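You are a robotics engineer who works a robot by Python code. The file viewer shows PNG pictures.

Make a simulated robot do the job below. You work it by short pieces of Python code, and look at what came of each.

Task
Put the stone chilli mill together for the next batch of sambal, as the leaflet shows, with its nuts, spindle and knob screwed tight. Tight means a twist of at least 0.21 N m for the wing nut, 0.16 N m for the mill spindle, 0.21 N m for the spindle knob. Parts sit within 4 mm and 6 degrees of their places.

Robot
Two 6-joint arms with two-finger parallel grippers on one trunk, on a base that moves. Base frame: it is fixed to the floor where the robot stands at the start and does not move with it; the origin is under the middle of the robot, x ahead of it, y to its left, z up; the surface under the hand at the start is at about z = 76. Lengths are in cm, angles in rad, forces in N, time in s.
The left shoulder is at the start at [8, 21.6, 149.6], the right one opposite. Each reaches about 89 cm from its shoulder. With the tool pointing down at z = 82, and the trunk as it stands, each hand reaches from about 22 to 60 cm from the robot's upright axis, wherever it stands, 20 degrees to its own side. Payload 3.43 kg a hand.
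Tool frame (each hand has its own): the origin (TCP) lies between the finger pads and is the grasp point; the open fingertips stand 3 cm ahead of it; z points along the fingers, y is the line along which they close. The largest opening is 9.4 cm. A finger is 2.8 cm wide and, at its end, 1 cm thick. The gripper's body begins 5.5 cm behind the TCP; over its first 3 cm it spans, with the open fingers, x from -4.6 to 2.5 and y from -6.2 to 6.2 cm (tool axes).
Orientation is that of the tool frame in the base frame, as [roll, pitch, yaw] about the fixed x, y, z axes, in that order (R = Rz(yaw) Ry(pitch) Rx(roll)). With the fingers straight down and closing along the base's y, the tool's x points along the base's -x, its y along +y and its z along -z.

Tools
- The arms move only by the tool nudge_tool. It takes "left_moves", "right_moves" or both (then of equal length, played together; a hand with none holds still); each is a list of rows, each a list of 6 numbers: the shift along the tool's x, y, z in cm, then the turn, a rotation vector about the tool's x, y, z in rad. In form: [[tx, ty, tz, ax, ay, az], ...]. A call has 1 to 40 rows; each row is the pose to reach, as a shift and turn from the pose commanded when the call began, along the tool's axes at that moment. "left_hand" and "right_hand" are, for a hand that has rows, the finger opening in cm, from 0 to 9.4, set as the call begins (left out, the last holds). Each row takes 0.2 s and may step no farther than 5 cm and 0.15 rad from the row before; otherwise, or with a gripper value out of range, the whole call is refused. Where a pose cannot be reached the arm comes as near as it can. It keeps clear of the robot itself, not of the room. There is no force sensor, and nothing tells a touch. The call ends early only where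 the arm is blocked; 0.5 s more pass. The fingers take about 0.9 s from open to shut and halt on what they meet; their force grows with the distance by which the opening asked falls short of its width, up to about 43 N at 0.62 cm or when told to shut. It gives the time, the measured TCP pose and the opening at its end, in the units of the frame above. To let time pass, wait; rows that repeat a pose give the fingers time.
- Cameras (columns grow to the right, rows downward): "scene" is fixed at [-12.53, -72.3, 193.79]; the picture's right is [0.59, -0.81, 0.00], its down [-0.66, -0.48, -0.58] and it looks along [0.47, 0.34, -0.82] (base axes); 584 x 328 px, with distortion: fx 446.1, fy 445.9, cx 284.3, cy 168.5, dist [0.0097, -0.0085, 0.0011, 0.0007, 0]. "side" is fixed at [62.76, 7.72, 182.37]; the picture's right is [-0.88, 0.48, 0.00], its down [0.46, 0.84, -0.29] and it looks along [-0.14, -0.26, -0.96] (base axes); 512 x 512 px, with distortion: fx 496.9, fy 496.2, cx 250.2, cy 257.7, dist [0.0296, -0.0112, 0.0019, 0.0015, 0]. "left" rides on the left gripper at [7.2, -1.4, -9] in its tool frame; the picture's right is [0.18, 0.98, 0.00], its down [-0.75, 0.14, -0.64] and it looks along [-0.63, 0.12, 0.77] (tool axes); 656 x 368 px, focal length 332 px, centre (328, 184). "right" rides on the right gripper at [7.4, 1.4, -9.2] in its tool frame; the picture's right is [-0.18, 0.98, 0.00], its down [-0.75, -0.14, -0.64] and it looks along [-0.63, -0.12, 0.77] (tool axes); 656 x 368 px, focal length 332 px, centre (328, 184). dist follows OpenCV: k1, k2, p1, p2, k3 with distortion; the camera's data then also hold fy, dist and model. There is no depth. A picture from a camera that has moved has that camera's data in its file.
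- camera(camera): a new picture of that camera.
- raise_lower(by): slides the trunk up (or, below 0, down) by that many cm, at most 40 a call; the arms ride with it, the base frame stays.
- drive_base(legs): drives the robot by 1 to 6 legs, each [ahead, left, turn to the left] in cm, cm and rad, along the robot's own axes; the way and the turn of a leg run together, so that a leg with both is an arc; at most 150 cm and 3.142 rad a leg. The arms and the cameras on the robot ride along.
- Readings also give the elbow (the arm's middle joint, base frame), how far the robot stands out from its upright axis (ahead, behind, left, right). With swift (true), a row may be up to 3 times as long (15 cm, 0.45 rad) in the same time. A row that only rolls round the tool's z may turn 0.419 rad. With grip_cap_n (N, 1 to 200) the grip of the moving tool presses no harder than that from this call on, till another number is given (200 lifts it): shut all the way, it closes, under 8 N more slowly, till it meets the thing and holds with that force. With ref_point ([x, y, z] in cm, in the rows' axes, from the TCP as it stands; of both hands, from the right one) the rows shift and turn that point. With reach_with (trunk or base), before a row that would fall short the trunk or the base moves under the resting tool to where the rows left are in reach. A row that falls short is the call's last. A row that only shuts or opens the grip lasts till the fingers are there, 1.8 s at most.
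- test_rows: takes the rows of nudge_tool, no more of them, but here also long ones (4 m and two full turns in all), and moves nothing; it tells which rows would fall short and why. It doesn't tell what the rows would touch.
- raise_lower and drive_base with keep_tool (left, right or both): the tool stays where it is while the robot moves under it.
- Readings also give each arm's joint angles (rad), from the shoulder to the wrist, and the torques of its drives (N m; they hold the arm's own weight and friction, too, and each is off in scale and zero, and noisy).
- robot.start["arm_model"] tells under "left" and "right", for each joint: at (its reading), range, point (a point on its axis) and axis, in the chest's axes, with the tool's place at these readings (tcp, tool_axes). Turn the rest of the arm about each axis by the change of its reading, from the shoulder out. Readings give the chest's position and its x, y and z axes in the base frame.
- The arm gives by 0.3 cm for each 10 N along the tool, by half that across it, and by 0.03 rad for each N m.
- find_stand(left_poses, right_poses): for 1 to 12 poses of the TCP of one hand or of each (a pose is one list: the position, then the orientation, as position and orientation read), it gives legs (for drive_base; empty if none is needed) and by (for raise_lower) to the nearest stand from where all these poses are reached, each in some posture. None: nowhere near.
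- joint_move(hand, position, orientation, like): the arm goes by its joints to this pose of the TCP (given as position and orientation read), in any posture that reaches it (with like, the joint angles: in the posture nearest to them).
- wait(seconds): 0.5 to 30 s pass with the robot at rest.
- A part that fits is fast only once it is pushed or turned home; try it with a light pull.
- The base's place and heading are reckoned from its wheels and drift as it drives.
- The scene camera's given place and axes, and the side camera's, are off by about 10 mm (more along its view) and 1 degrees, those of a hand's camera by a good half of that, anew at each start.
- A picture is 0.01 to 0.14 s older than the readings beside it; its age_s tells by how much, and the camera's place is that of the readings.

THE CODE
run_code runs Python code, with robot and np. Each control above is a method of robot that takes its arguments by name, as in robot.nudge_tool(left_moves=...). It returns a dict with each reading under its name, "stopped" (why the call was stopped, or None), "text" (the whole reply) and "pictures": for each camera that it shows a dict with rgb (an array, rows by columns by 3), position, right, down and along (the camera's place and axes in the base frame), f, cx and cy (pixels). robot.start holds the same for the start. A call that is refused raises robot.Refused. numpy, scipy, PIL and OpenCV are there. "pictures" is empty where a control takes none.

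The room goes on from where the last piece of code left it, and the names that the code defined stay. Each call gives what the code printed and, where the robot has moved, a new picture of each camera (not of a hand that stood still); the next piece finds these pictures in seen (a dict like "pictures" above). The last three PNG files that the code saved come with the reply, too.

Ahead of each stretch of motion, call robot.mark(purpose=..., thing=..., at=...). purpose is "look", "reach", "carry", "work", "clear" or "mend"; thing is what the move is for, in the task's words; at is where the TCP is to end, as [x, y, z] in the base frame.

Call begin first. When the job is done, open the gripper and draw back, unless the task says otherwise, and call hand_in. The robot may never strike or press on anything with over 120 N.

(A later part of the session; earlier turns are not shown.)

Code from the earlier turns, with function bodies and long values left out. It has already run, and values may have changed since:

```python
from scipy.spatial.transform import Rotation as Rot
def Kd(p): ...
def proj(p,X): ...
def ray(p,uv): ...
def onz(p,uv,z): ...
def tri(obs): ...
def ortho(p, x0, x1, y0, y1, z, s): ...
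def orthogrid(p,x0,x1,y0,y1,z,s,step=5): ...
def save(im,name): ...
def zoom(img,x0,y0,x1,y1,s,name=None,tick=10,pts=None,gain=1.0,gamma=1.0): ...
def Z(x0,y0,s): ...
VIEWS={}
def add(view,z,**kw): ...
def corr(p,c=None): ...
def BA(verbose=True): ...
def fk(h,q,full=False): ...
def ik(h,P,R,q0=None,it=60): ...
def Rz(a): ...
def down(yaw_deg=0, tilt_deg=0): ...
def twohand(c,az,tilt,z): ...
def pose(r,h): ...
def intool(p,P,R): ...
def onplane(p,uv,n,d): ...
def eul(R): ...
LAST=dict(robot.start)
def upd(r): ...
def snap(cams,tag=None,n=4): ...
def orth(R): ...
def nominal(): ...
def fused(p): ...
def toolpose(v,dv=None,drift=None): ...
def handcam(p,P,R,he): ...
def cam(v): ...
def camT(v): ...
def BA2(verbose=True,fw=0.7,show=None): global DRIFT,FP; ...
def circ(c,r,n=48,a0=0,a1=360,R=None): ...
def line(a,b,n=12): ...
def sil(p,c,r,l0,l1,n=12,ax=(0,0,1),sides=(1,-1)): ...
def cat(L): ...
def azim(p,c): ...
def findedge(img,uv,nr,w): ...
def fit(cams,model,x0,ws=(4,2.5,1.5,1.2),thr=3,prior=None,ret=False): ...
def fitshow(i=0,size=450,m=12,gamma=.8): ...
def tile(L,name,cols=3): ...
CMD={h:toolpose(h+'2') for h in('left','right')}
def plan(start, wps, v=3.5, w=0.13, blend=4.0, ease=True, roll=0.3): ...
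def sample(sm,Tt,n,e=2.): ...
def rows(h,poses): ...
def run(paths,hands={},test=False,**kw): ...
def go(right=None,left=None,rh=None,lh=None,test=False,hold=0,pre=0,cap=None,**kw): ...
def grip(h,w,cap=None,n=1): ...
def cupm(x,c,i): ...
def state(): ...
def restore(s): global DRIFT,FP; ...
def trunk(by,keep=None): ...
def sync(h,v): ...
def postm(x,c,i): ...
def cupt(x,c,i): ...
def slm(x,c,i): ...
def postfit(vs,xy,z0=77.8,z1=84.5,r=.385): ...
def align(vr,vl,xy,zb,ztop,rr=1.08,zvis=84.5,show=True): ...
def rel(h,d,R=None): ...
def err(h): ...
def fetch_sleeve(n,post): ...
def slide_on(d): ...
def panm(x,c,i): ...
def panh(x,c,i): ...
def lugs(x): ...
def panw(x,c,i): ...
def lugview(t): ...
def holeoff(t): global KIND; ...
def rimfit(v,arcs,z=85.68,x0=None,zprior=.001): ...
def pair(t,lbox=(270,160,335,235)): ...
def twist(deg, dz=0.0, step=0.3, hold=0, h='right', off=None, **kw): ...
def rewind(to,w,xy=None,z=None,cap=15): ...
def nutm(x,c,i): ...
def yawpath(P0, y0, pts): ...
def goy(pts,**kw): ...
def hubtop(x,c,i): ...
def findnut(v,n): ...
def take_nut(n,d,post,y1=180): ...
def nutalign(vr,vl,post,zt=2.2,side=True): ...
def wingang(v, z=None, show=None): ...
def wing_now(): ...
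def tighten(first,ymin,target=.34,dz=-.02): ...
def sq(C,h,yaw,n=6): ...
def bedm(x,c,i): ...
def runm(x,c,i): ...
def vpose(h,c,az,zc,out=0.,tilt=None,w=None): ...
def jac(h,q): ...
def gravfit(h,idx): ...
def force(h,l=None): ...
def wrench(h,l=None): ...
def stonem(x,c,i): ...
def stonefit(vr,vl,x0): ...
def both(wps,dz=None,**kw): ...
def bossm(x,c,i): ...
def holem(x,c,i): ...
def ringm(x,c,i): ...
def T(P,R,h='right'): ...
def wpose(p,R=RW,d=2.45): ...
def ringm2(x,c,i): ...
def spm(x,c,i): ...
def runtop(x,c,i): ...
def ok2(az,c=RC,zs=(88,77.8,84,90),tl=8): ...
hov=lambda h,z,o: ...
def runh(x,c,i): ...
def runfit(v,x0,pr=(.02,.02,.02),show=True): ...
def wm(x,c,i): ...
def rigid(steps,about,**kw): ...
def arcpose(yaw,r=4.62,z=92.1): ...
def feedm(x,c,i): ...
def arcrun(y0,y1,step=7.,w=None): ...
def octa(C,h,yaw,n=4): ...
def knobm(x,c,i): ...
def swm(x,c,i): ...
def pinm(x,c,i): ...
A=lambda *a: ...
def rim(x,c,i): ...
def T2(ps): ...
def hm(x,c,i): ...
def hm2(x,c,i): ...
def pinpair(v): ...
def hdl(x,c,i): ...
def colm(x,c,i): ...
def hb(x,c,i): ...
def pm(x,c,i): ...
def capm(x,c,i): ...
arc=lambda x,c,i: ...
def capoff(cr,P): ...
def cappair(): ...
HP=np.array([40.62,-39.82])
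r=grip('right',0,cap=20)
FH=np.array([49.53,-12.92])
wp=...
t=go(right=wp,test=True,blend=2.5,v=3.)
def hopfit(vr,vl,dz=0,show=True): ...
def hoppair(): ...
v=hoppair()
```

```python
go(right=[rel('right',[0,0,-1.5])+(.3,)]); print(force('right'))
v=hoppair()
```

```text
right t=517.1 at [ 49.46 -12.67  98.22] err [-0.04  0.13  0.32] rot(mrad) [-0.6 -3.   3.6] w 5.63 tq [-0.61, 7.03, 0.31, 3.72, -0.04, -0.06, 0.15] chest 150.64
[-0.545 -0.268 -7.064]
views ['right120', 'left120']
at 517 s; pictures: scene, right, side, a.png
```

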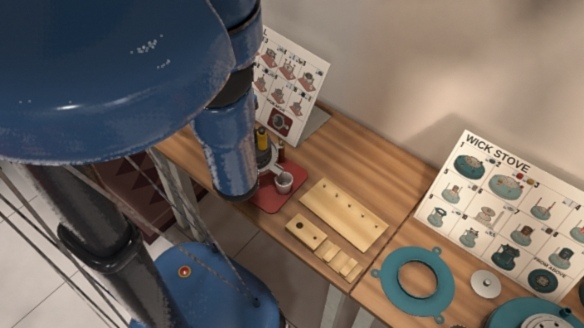

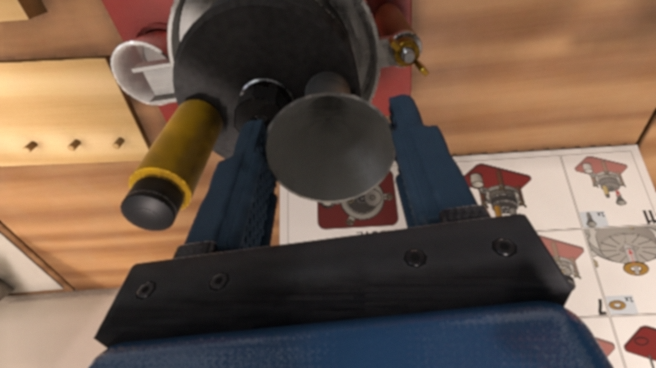

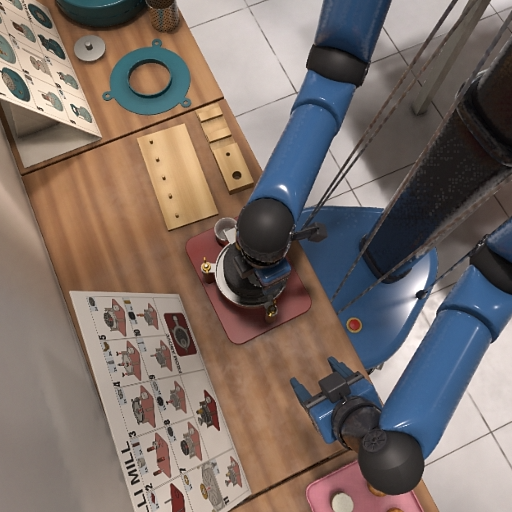

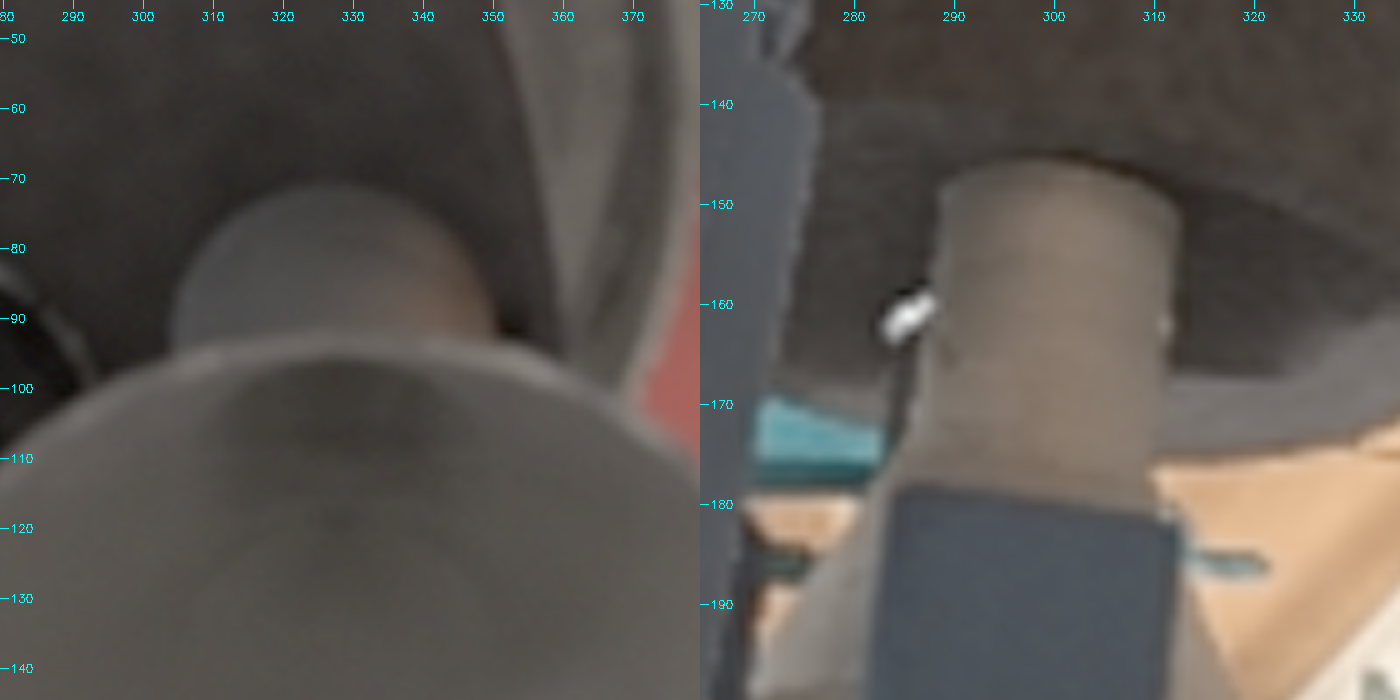

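```python
print(onplane(cam('left120'),[(301,145.8)],(0,1,0),-12.9+1.33))
go(right=[rel('right',[0,0,-.35])+(.25,)]); print(force('right'))
v=snap(['right','left'])
z=LAST['right_position'][2]
go(right=[(np.r_[CMD['right'][0][:2],z+.45],CMD['right'][1],.5)]); print(force('right'))
v2=snap(['right','left'])
save(np.hstack([zoom(VIEWS[k]['rgb'],278,135,323,190,10,None,gamma=.6,tick=5) for k in('left120',v[1],v2[1])]),'a.png')
```

```text
[ 49.32  -11.57   90.444]
right t=517.8 at [ 49.5  -12.64  98.18] err [0.   0.16 0.63] rot(mrad) [-2.6 -5.   3.6] w 5.63 tq [-0.36, 4.21, 0.26, 2.64, 0.08, 0.29, 0.06] chest 150.71
[  0.073   0.814 -12.783]
views ['right121', 'left121']
right t=519.1 at [ 49.36 -12.71  98.58] err [-0.14  0.09 -0.05] rot(mrad) [-0.6 -1.   3.6] w 5.61 tq [0.79, 9.61, 0.42, 5.63, -0.24, -0.31, -0.02] chest 150.55
[-0.613 -1.666  0.072]
views ['right122', 'left122']
at 519 s; pictures: scene, right, side, a.png
```

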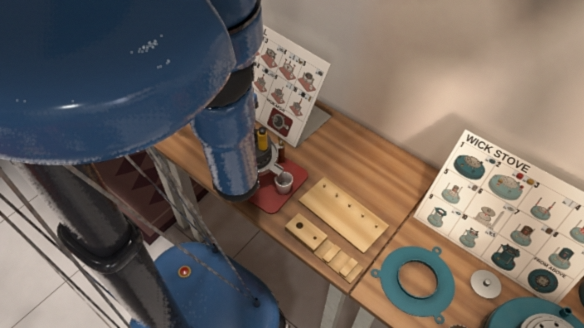

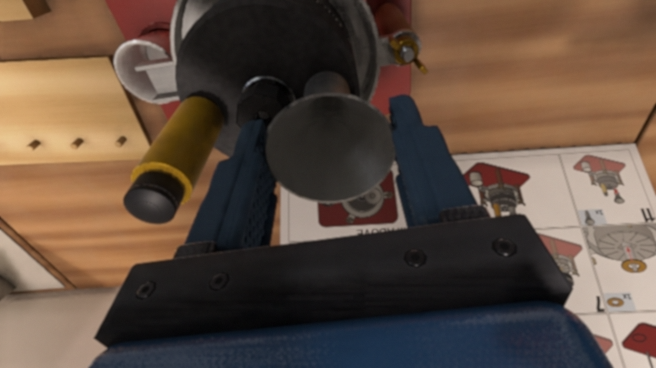

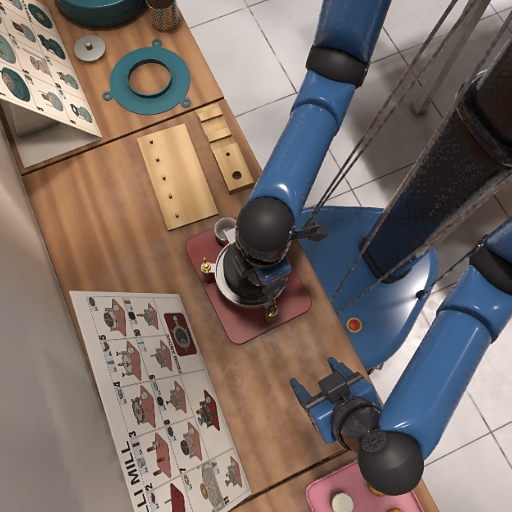

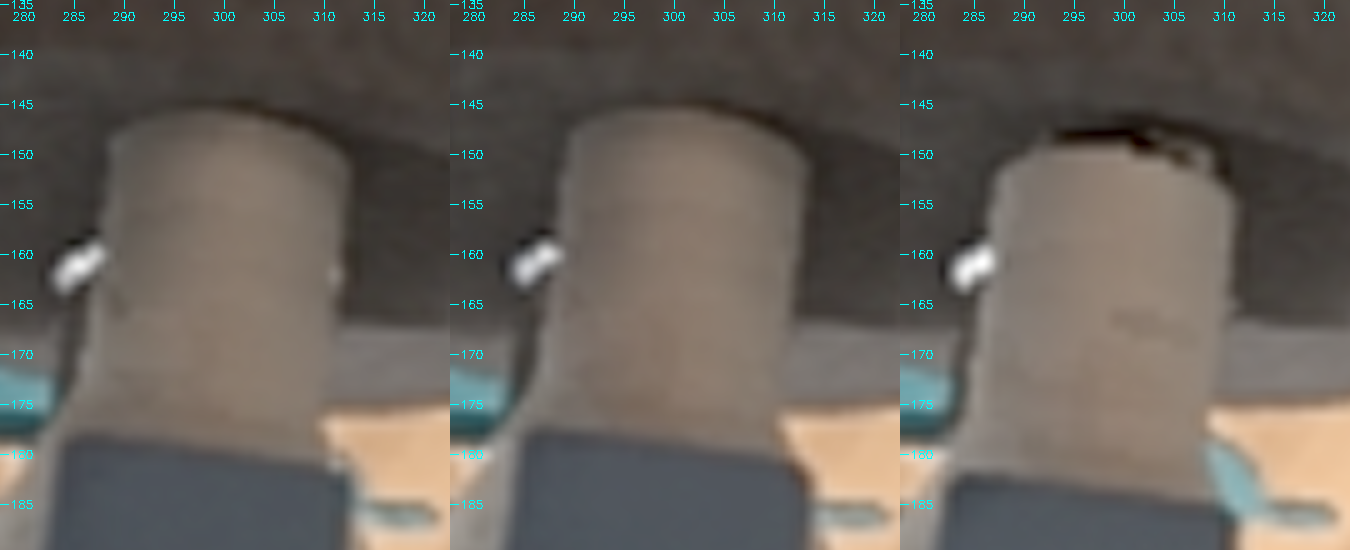

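```python
a=zoom(VIEWS['right119']['rgb'],555,140,656,230,8,None,gamma=.8,tick=20); b=zoom(VIEWS['right119']['rgb'],445,145,546,235,8,None,gamma=.8,tick=20)
save(np.hstack([a,b]),'a.png')
save(zoom(VIEWS['left116']['rgb'],400,0,656,280,4.5,None,gamma=.8,tick=20),'b.png')
save(np.hstack([zoom(VIEWS['right104']['rgb'],0,90,240,368,3.4,None,gamma=.8,tick=20),zoom(VIEWS['left57']['rgb'],416,0,656,278,3.4,None,gamma=.8,tick=20)]),'c.png')
```

```text
at 519 s; pictures: a.png, b.png, c.png
```

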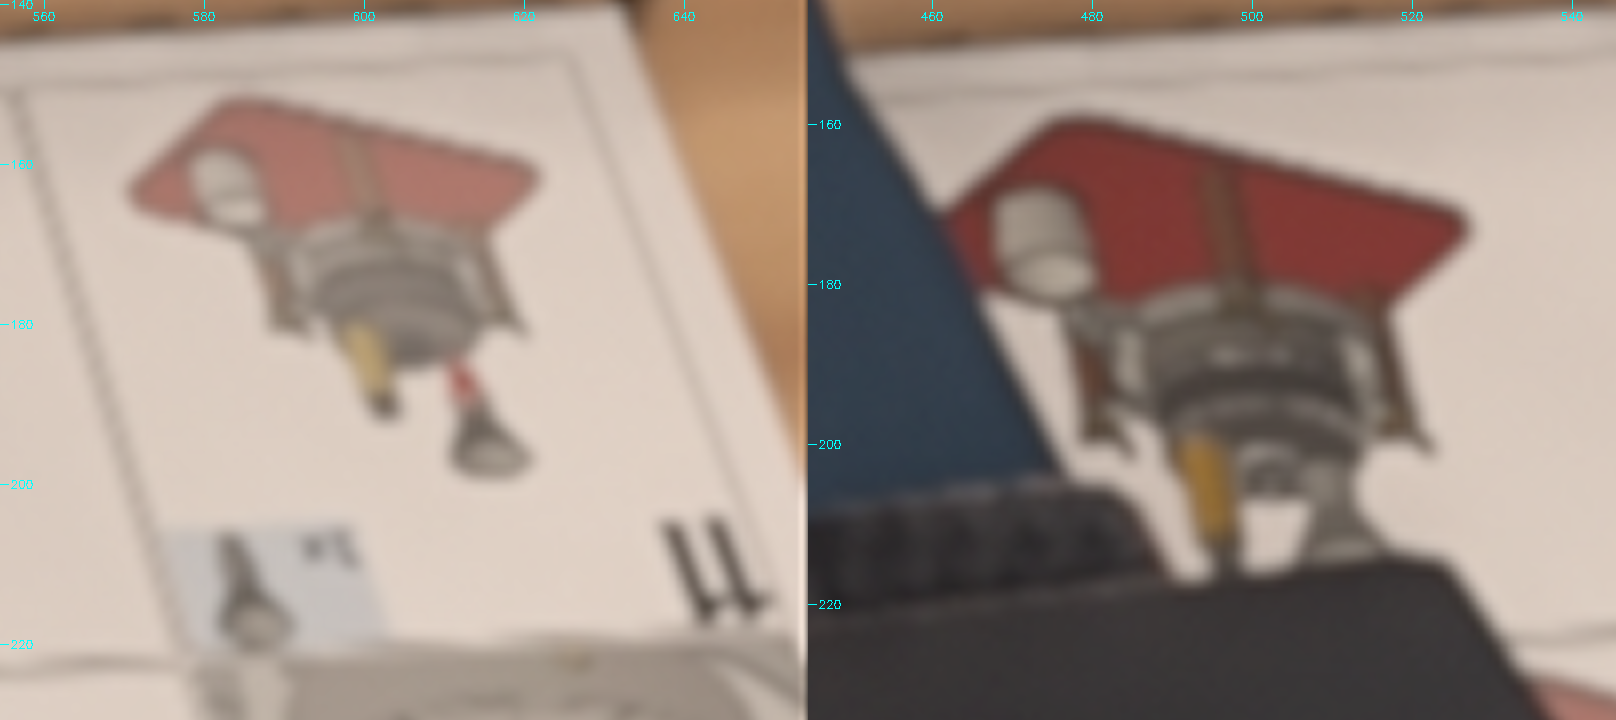

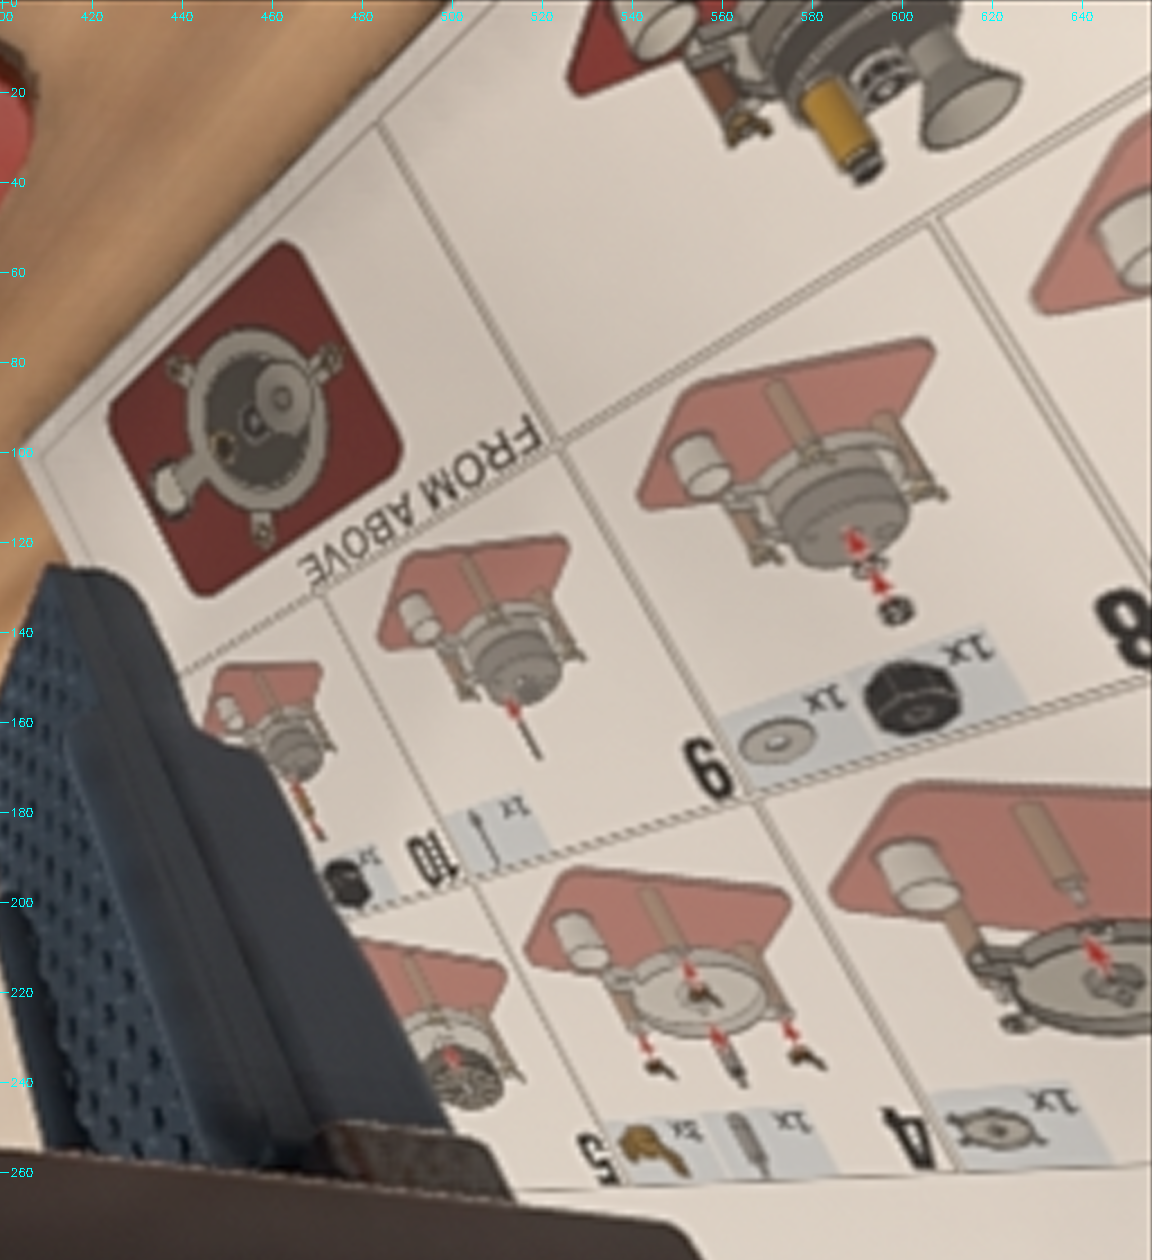

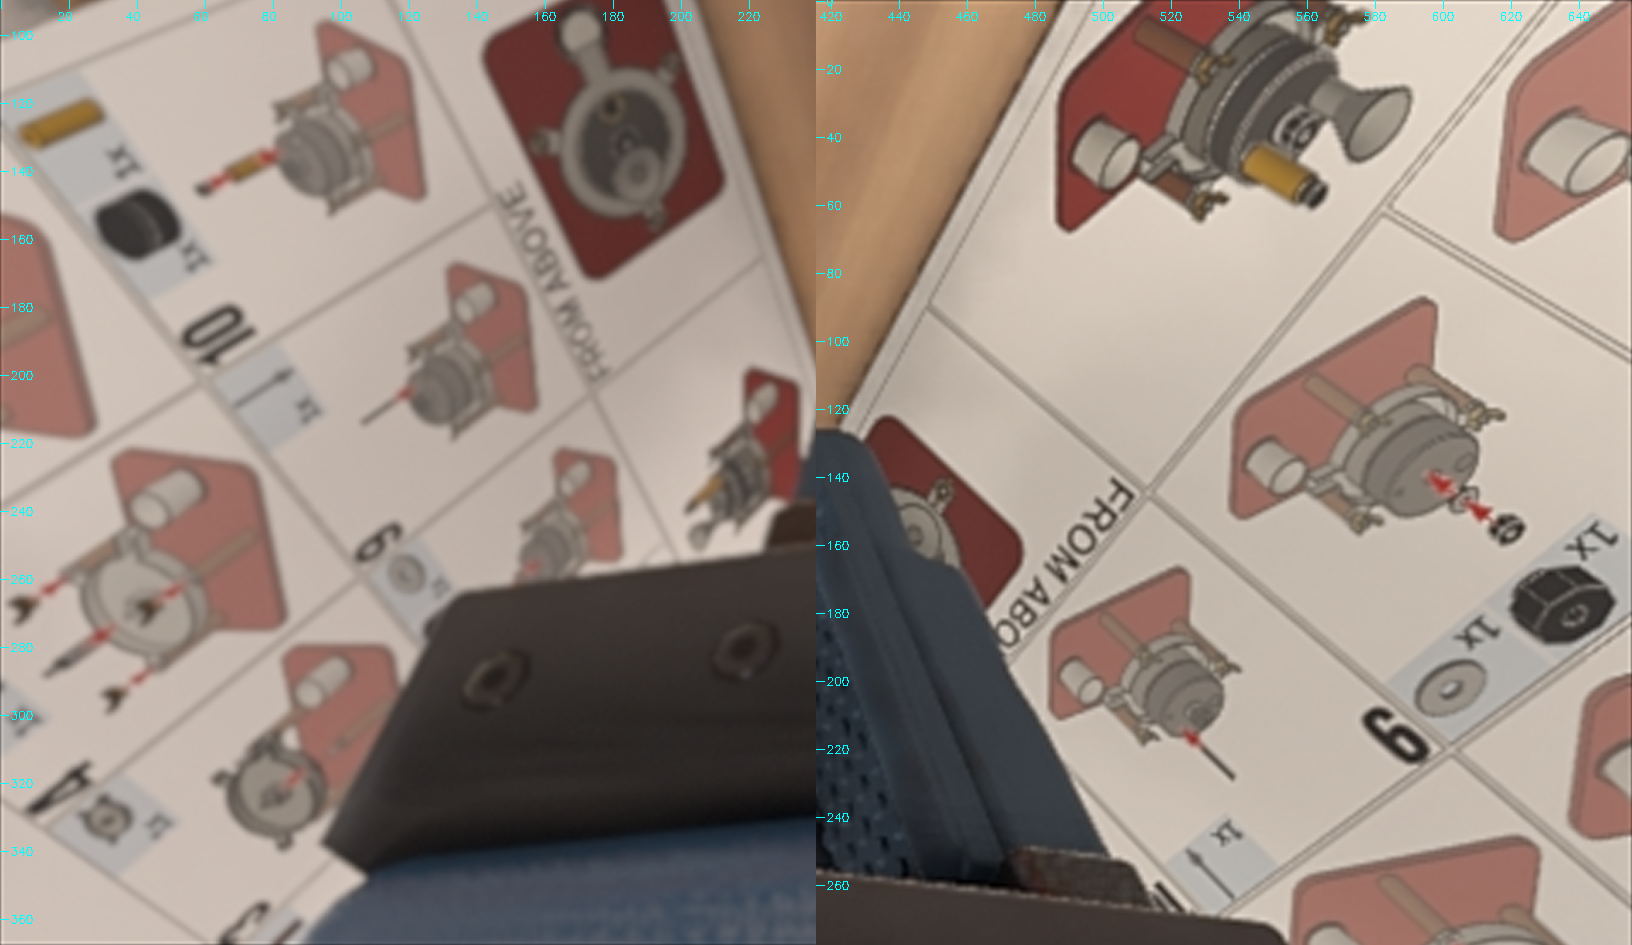

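```python
x0,y0=CMD['right'][0][:2]
wp=[((x0,y0,102.6),down(0),1.8),((42.5,-14.5,103.2),down(10,4)),((43,-30,103),down(50,14)),((46,-40,103),down(75,22))]
t=go(right=wp,test=True,blend=2.,w=.14)
if 'every row' in t['text']:
    go(right=[((x0,y0,98.1),down(0),.25)]); print(force('right'))
    robot.mark(purpose='clear',thing='hopper',at=[46,-40,103])
    grip('right',7.0,cap=200)
    go(right=wp,blend=2.,w=.14)
    v=snap(['right','left','side','scene'])
    tile([zoom(VIEWS[v[2]]['rgb'],180,200,320,350,5,None,gamma=.8),zoom(VIEWS[v[3]]['rgb'],205,105,315,223,750/118,None,gamma=.8)[:750]],'a.png')
    tile([zoom(VIEWS[v[1]]['rgb'],215,0,415,250,3.2,None,gamma=.7),zoom(VIEWS[v[0]]['rgb'],230,0,450,250,3.2,None,gamma=.7)],'b.png')
```

```text
15 rows: every row is in reach
right t=520.2 at [ 49.35 -12.75  98.14] err [-0.15  0.05  0.04] rot(mrad) [-2.6  2.   2.6] w 5.61 tq [0.23, 8.63, 0.09, 6.07, -0.13, 0.24, 0.05] chest 150.58
[ 0.56   0.016 -1.518]
right t=521.0 at [ 49.44 -12.67  98.05] err [-0.06  0.13 -0.05] rot(mrad) [-2.6  2.   2.6] w 7.03 tq [0.34, 9.4, 0.49, 6.27, -0.05, 0.09, 0.03] chest 150.59
right t=524.5 at [ 46.02 -39.91 102.93] err [ 0.02  0.09 -0.07] rot(mrad) [-2.5  2.2  4.2] w 7.03 tq [0.99, 3.31, 0.44, 6.11, 0.28, 0.17, 0.01] chest 150.6
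views ['right123', 'left123', 'side123', 'scene123']
at 524 s; pictures: scene, right, side, a.png, b.png
```

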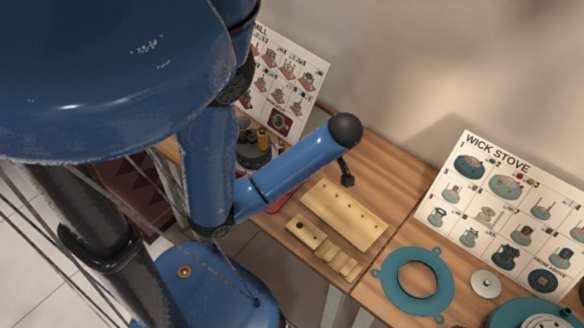

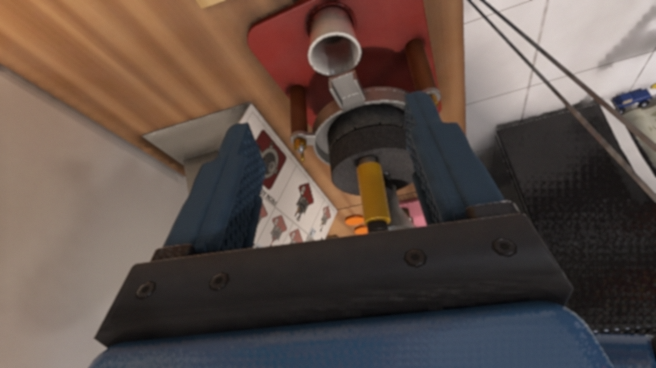

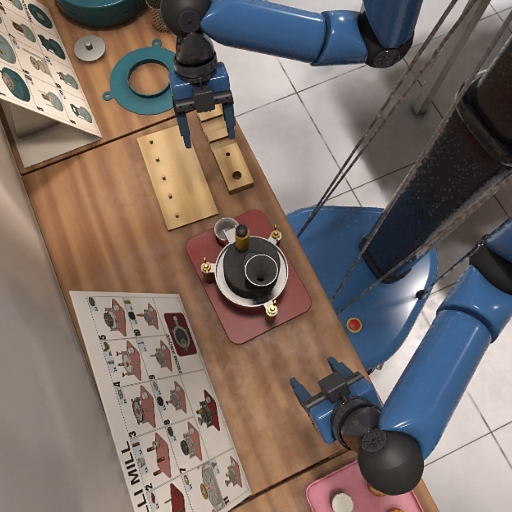

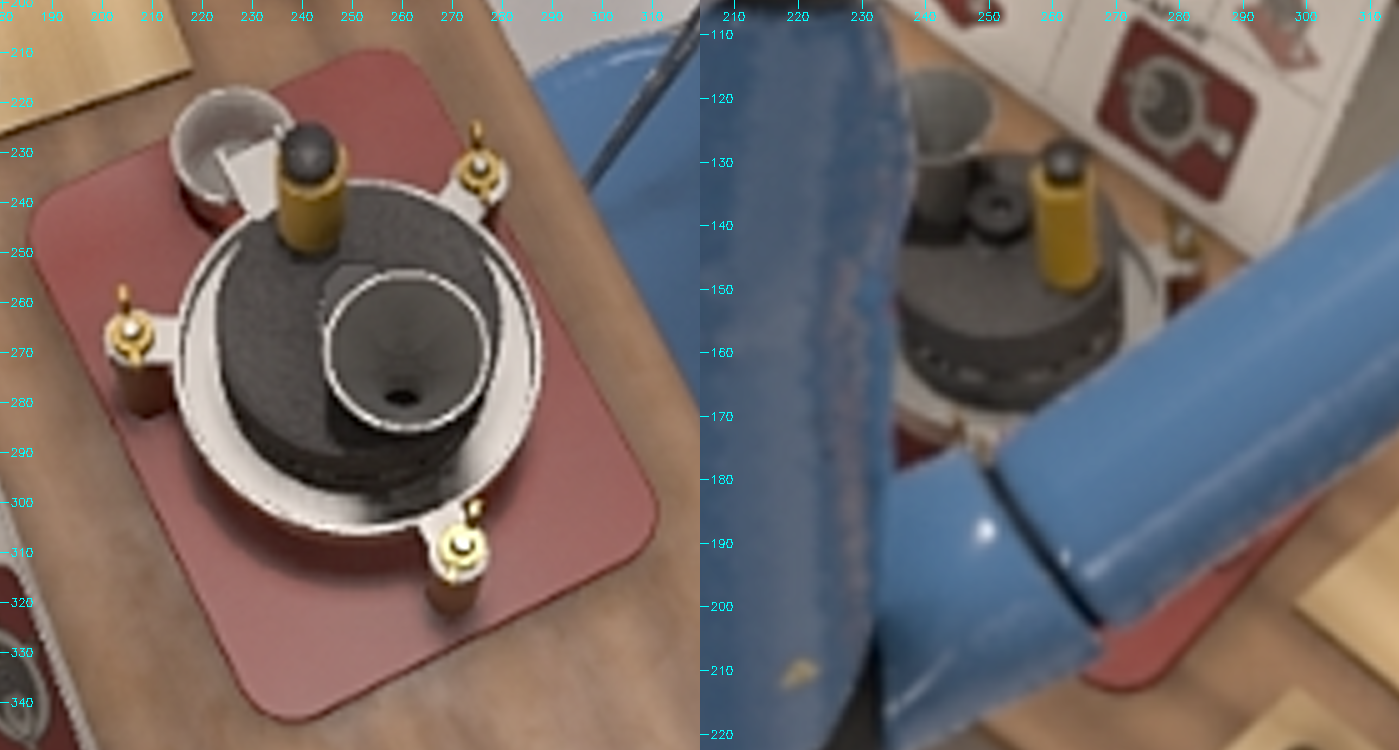

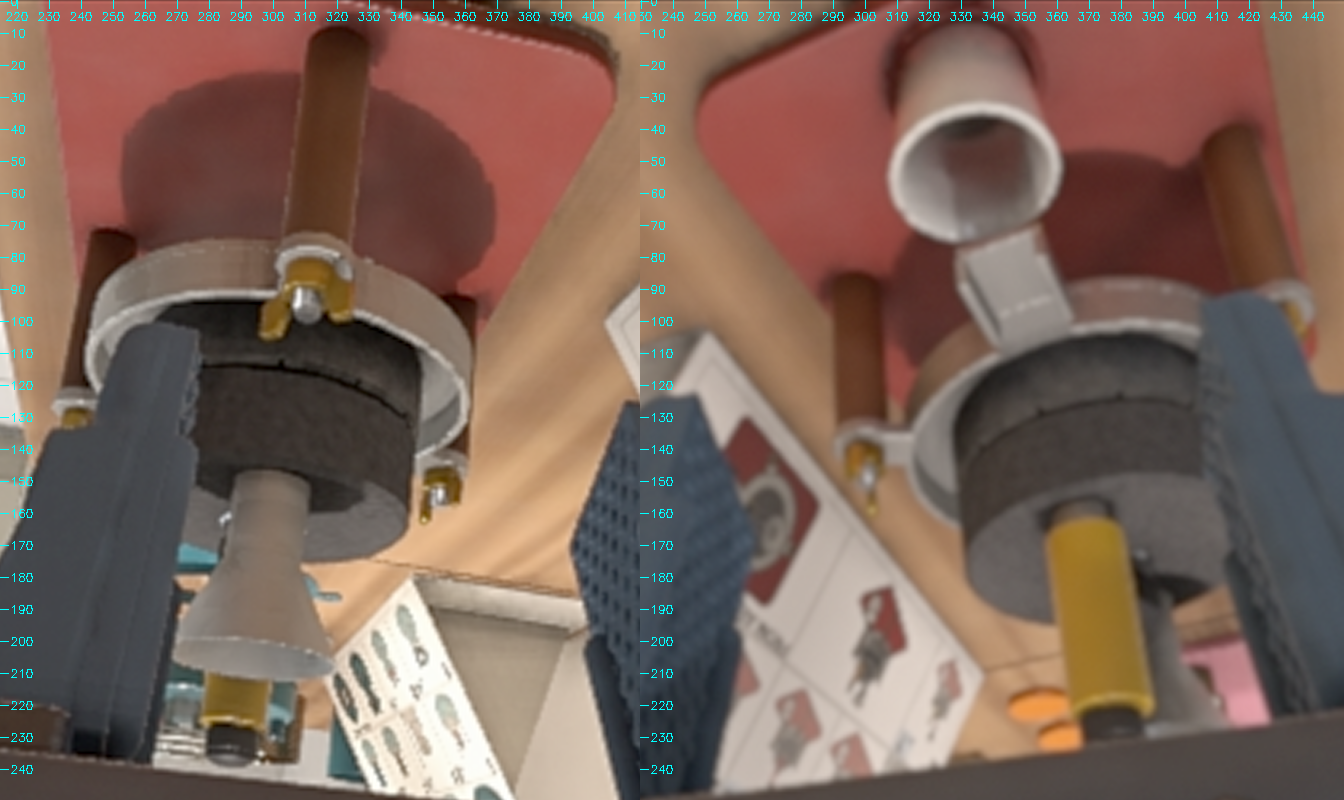

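```python
cs,cl,cr=cam('side123'),cam('left123'),cam('right123')
x=fit([cs,cl],lambda x,c,i:circ(x[:3],x[5],32,R=Rot.from_rotvec([x[3],x[4],0]).as_matrix()),[49.42,-12.85,96.8,0,0,2.8],ws=(2,1.2),thr=3,prior=[1,1,1,.1,.1,.1]); print('hopper rim',x,fit.info)
nk=onplane(cl,[(301,145.8)],(0,1,0),-11.5)
h=fit([cr,cl],lambda x,c,i:sil(c,[x[0],x[1],0],x[2],*((92,97.3) if i==0 else (96.3,97.5)),8),[49.25,-20.4,1.27],ws=(2,1.2),thr=3); print('handle axis',h,fit.info)
print('crank direction',np.degrees(np.arctan2(h[1]-x[1],h[0]-x[0])))
s0=robot.start['pictures']
tile([s0['side']['rgb'],VIEWS['side123']['rgb']],'a.png')
save(np.vstack([s0['scene']['rgb'],VIEWS['scene123']['rgb']]),'b.png')
save(zoom(VIEWS['right123']['rgb'],335,135,415,200,10,None,gamma=.6),'c.png')
```

```text
hopper rim [ 49.473 -12.601  97.018  -0.016   0.01    2.802] n=60/64 med=0.21
handle axis [ 49.243 -20.219   1.314] n=31/32 med=0.22
crank direction -91.73041618773141
at 524 s; pictures: a.png, b.png, c.png
```

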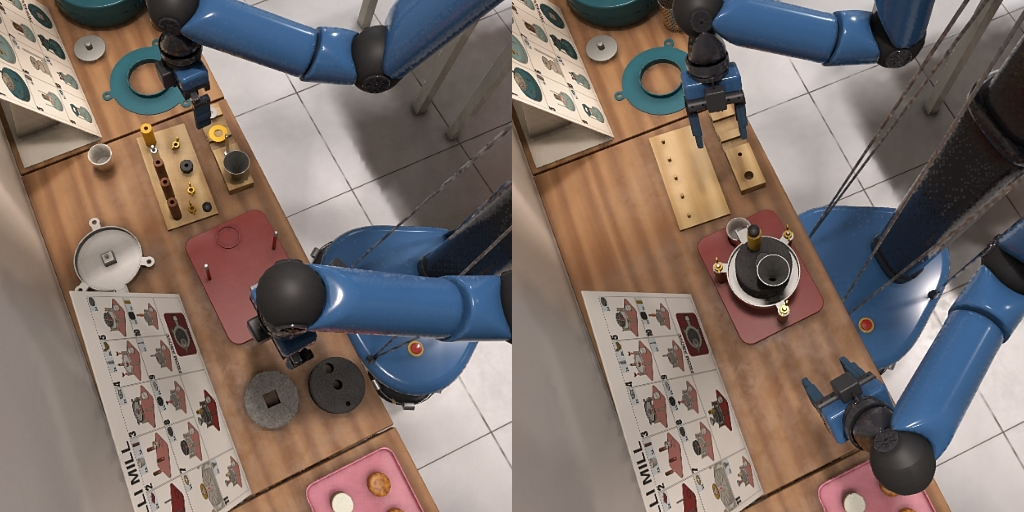

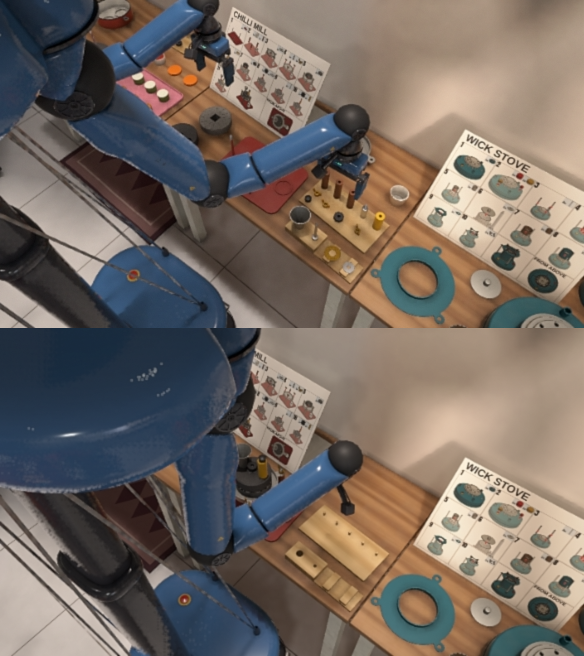

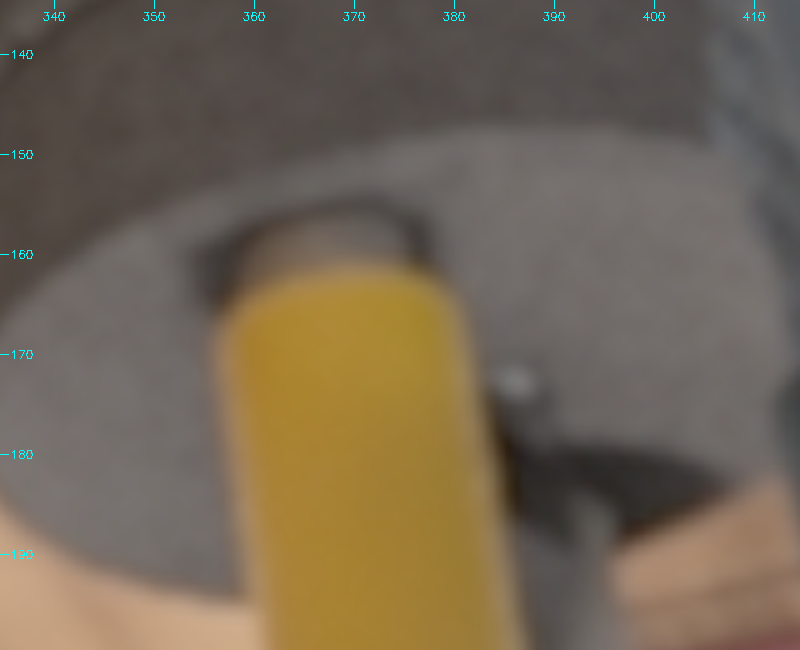

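Request:
hand_in()

```text
Handed in.
```

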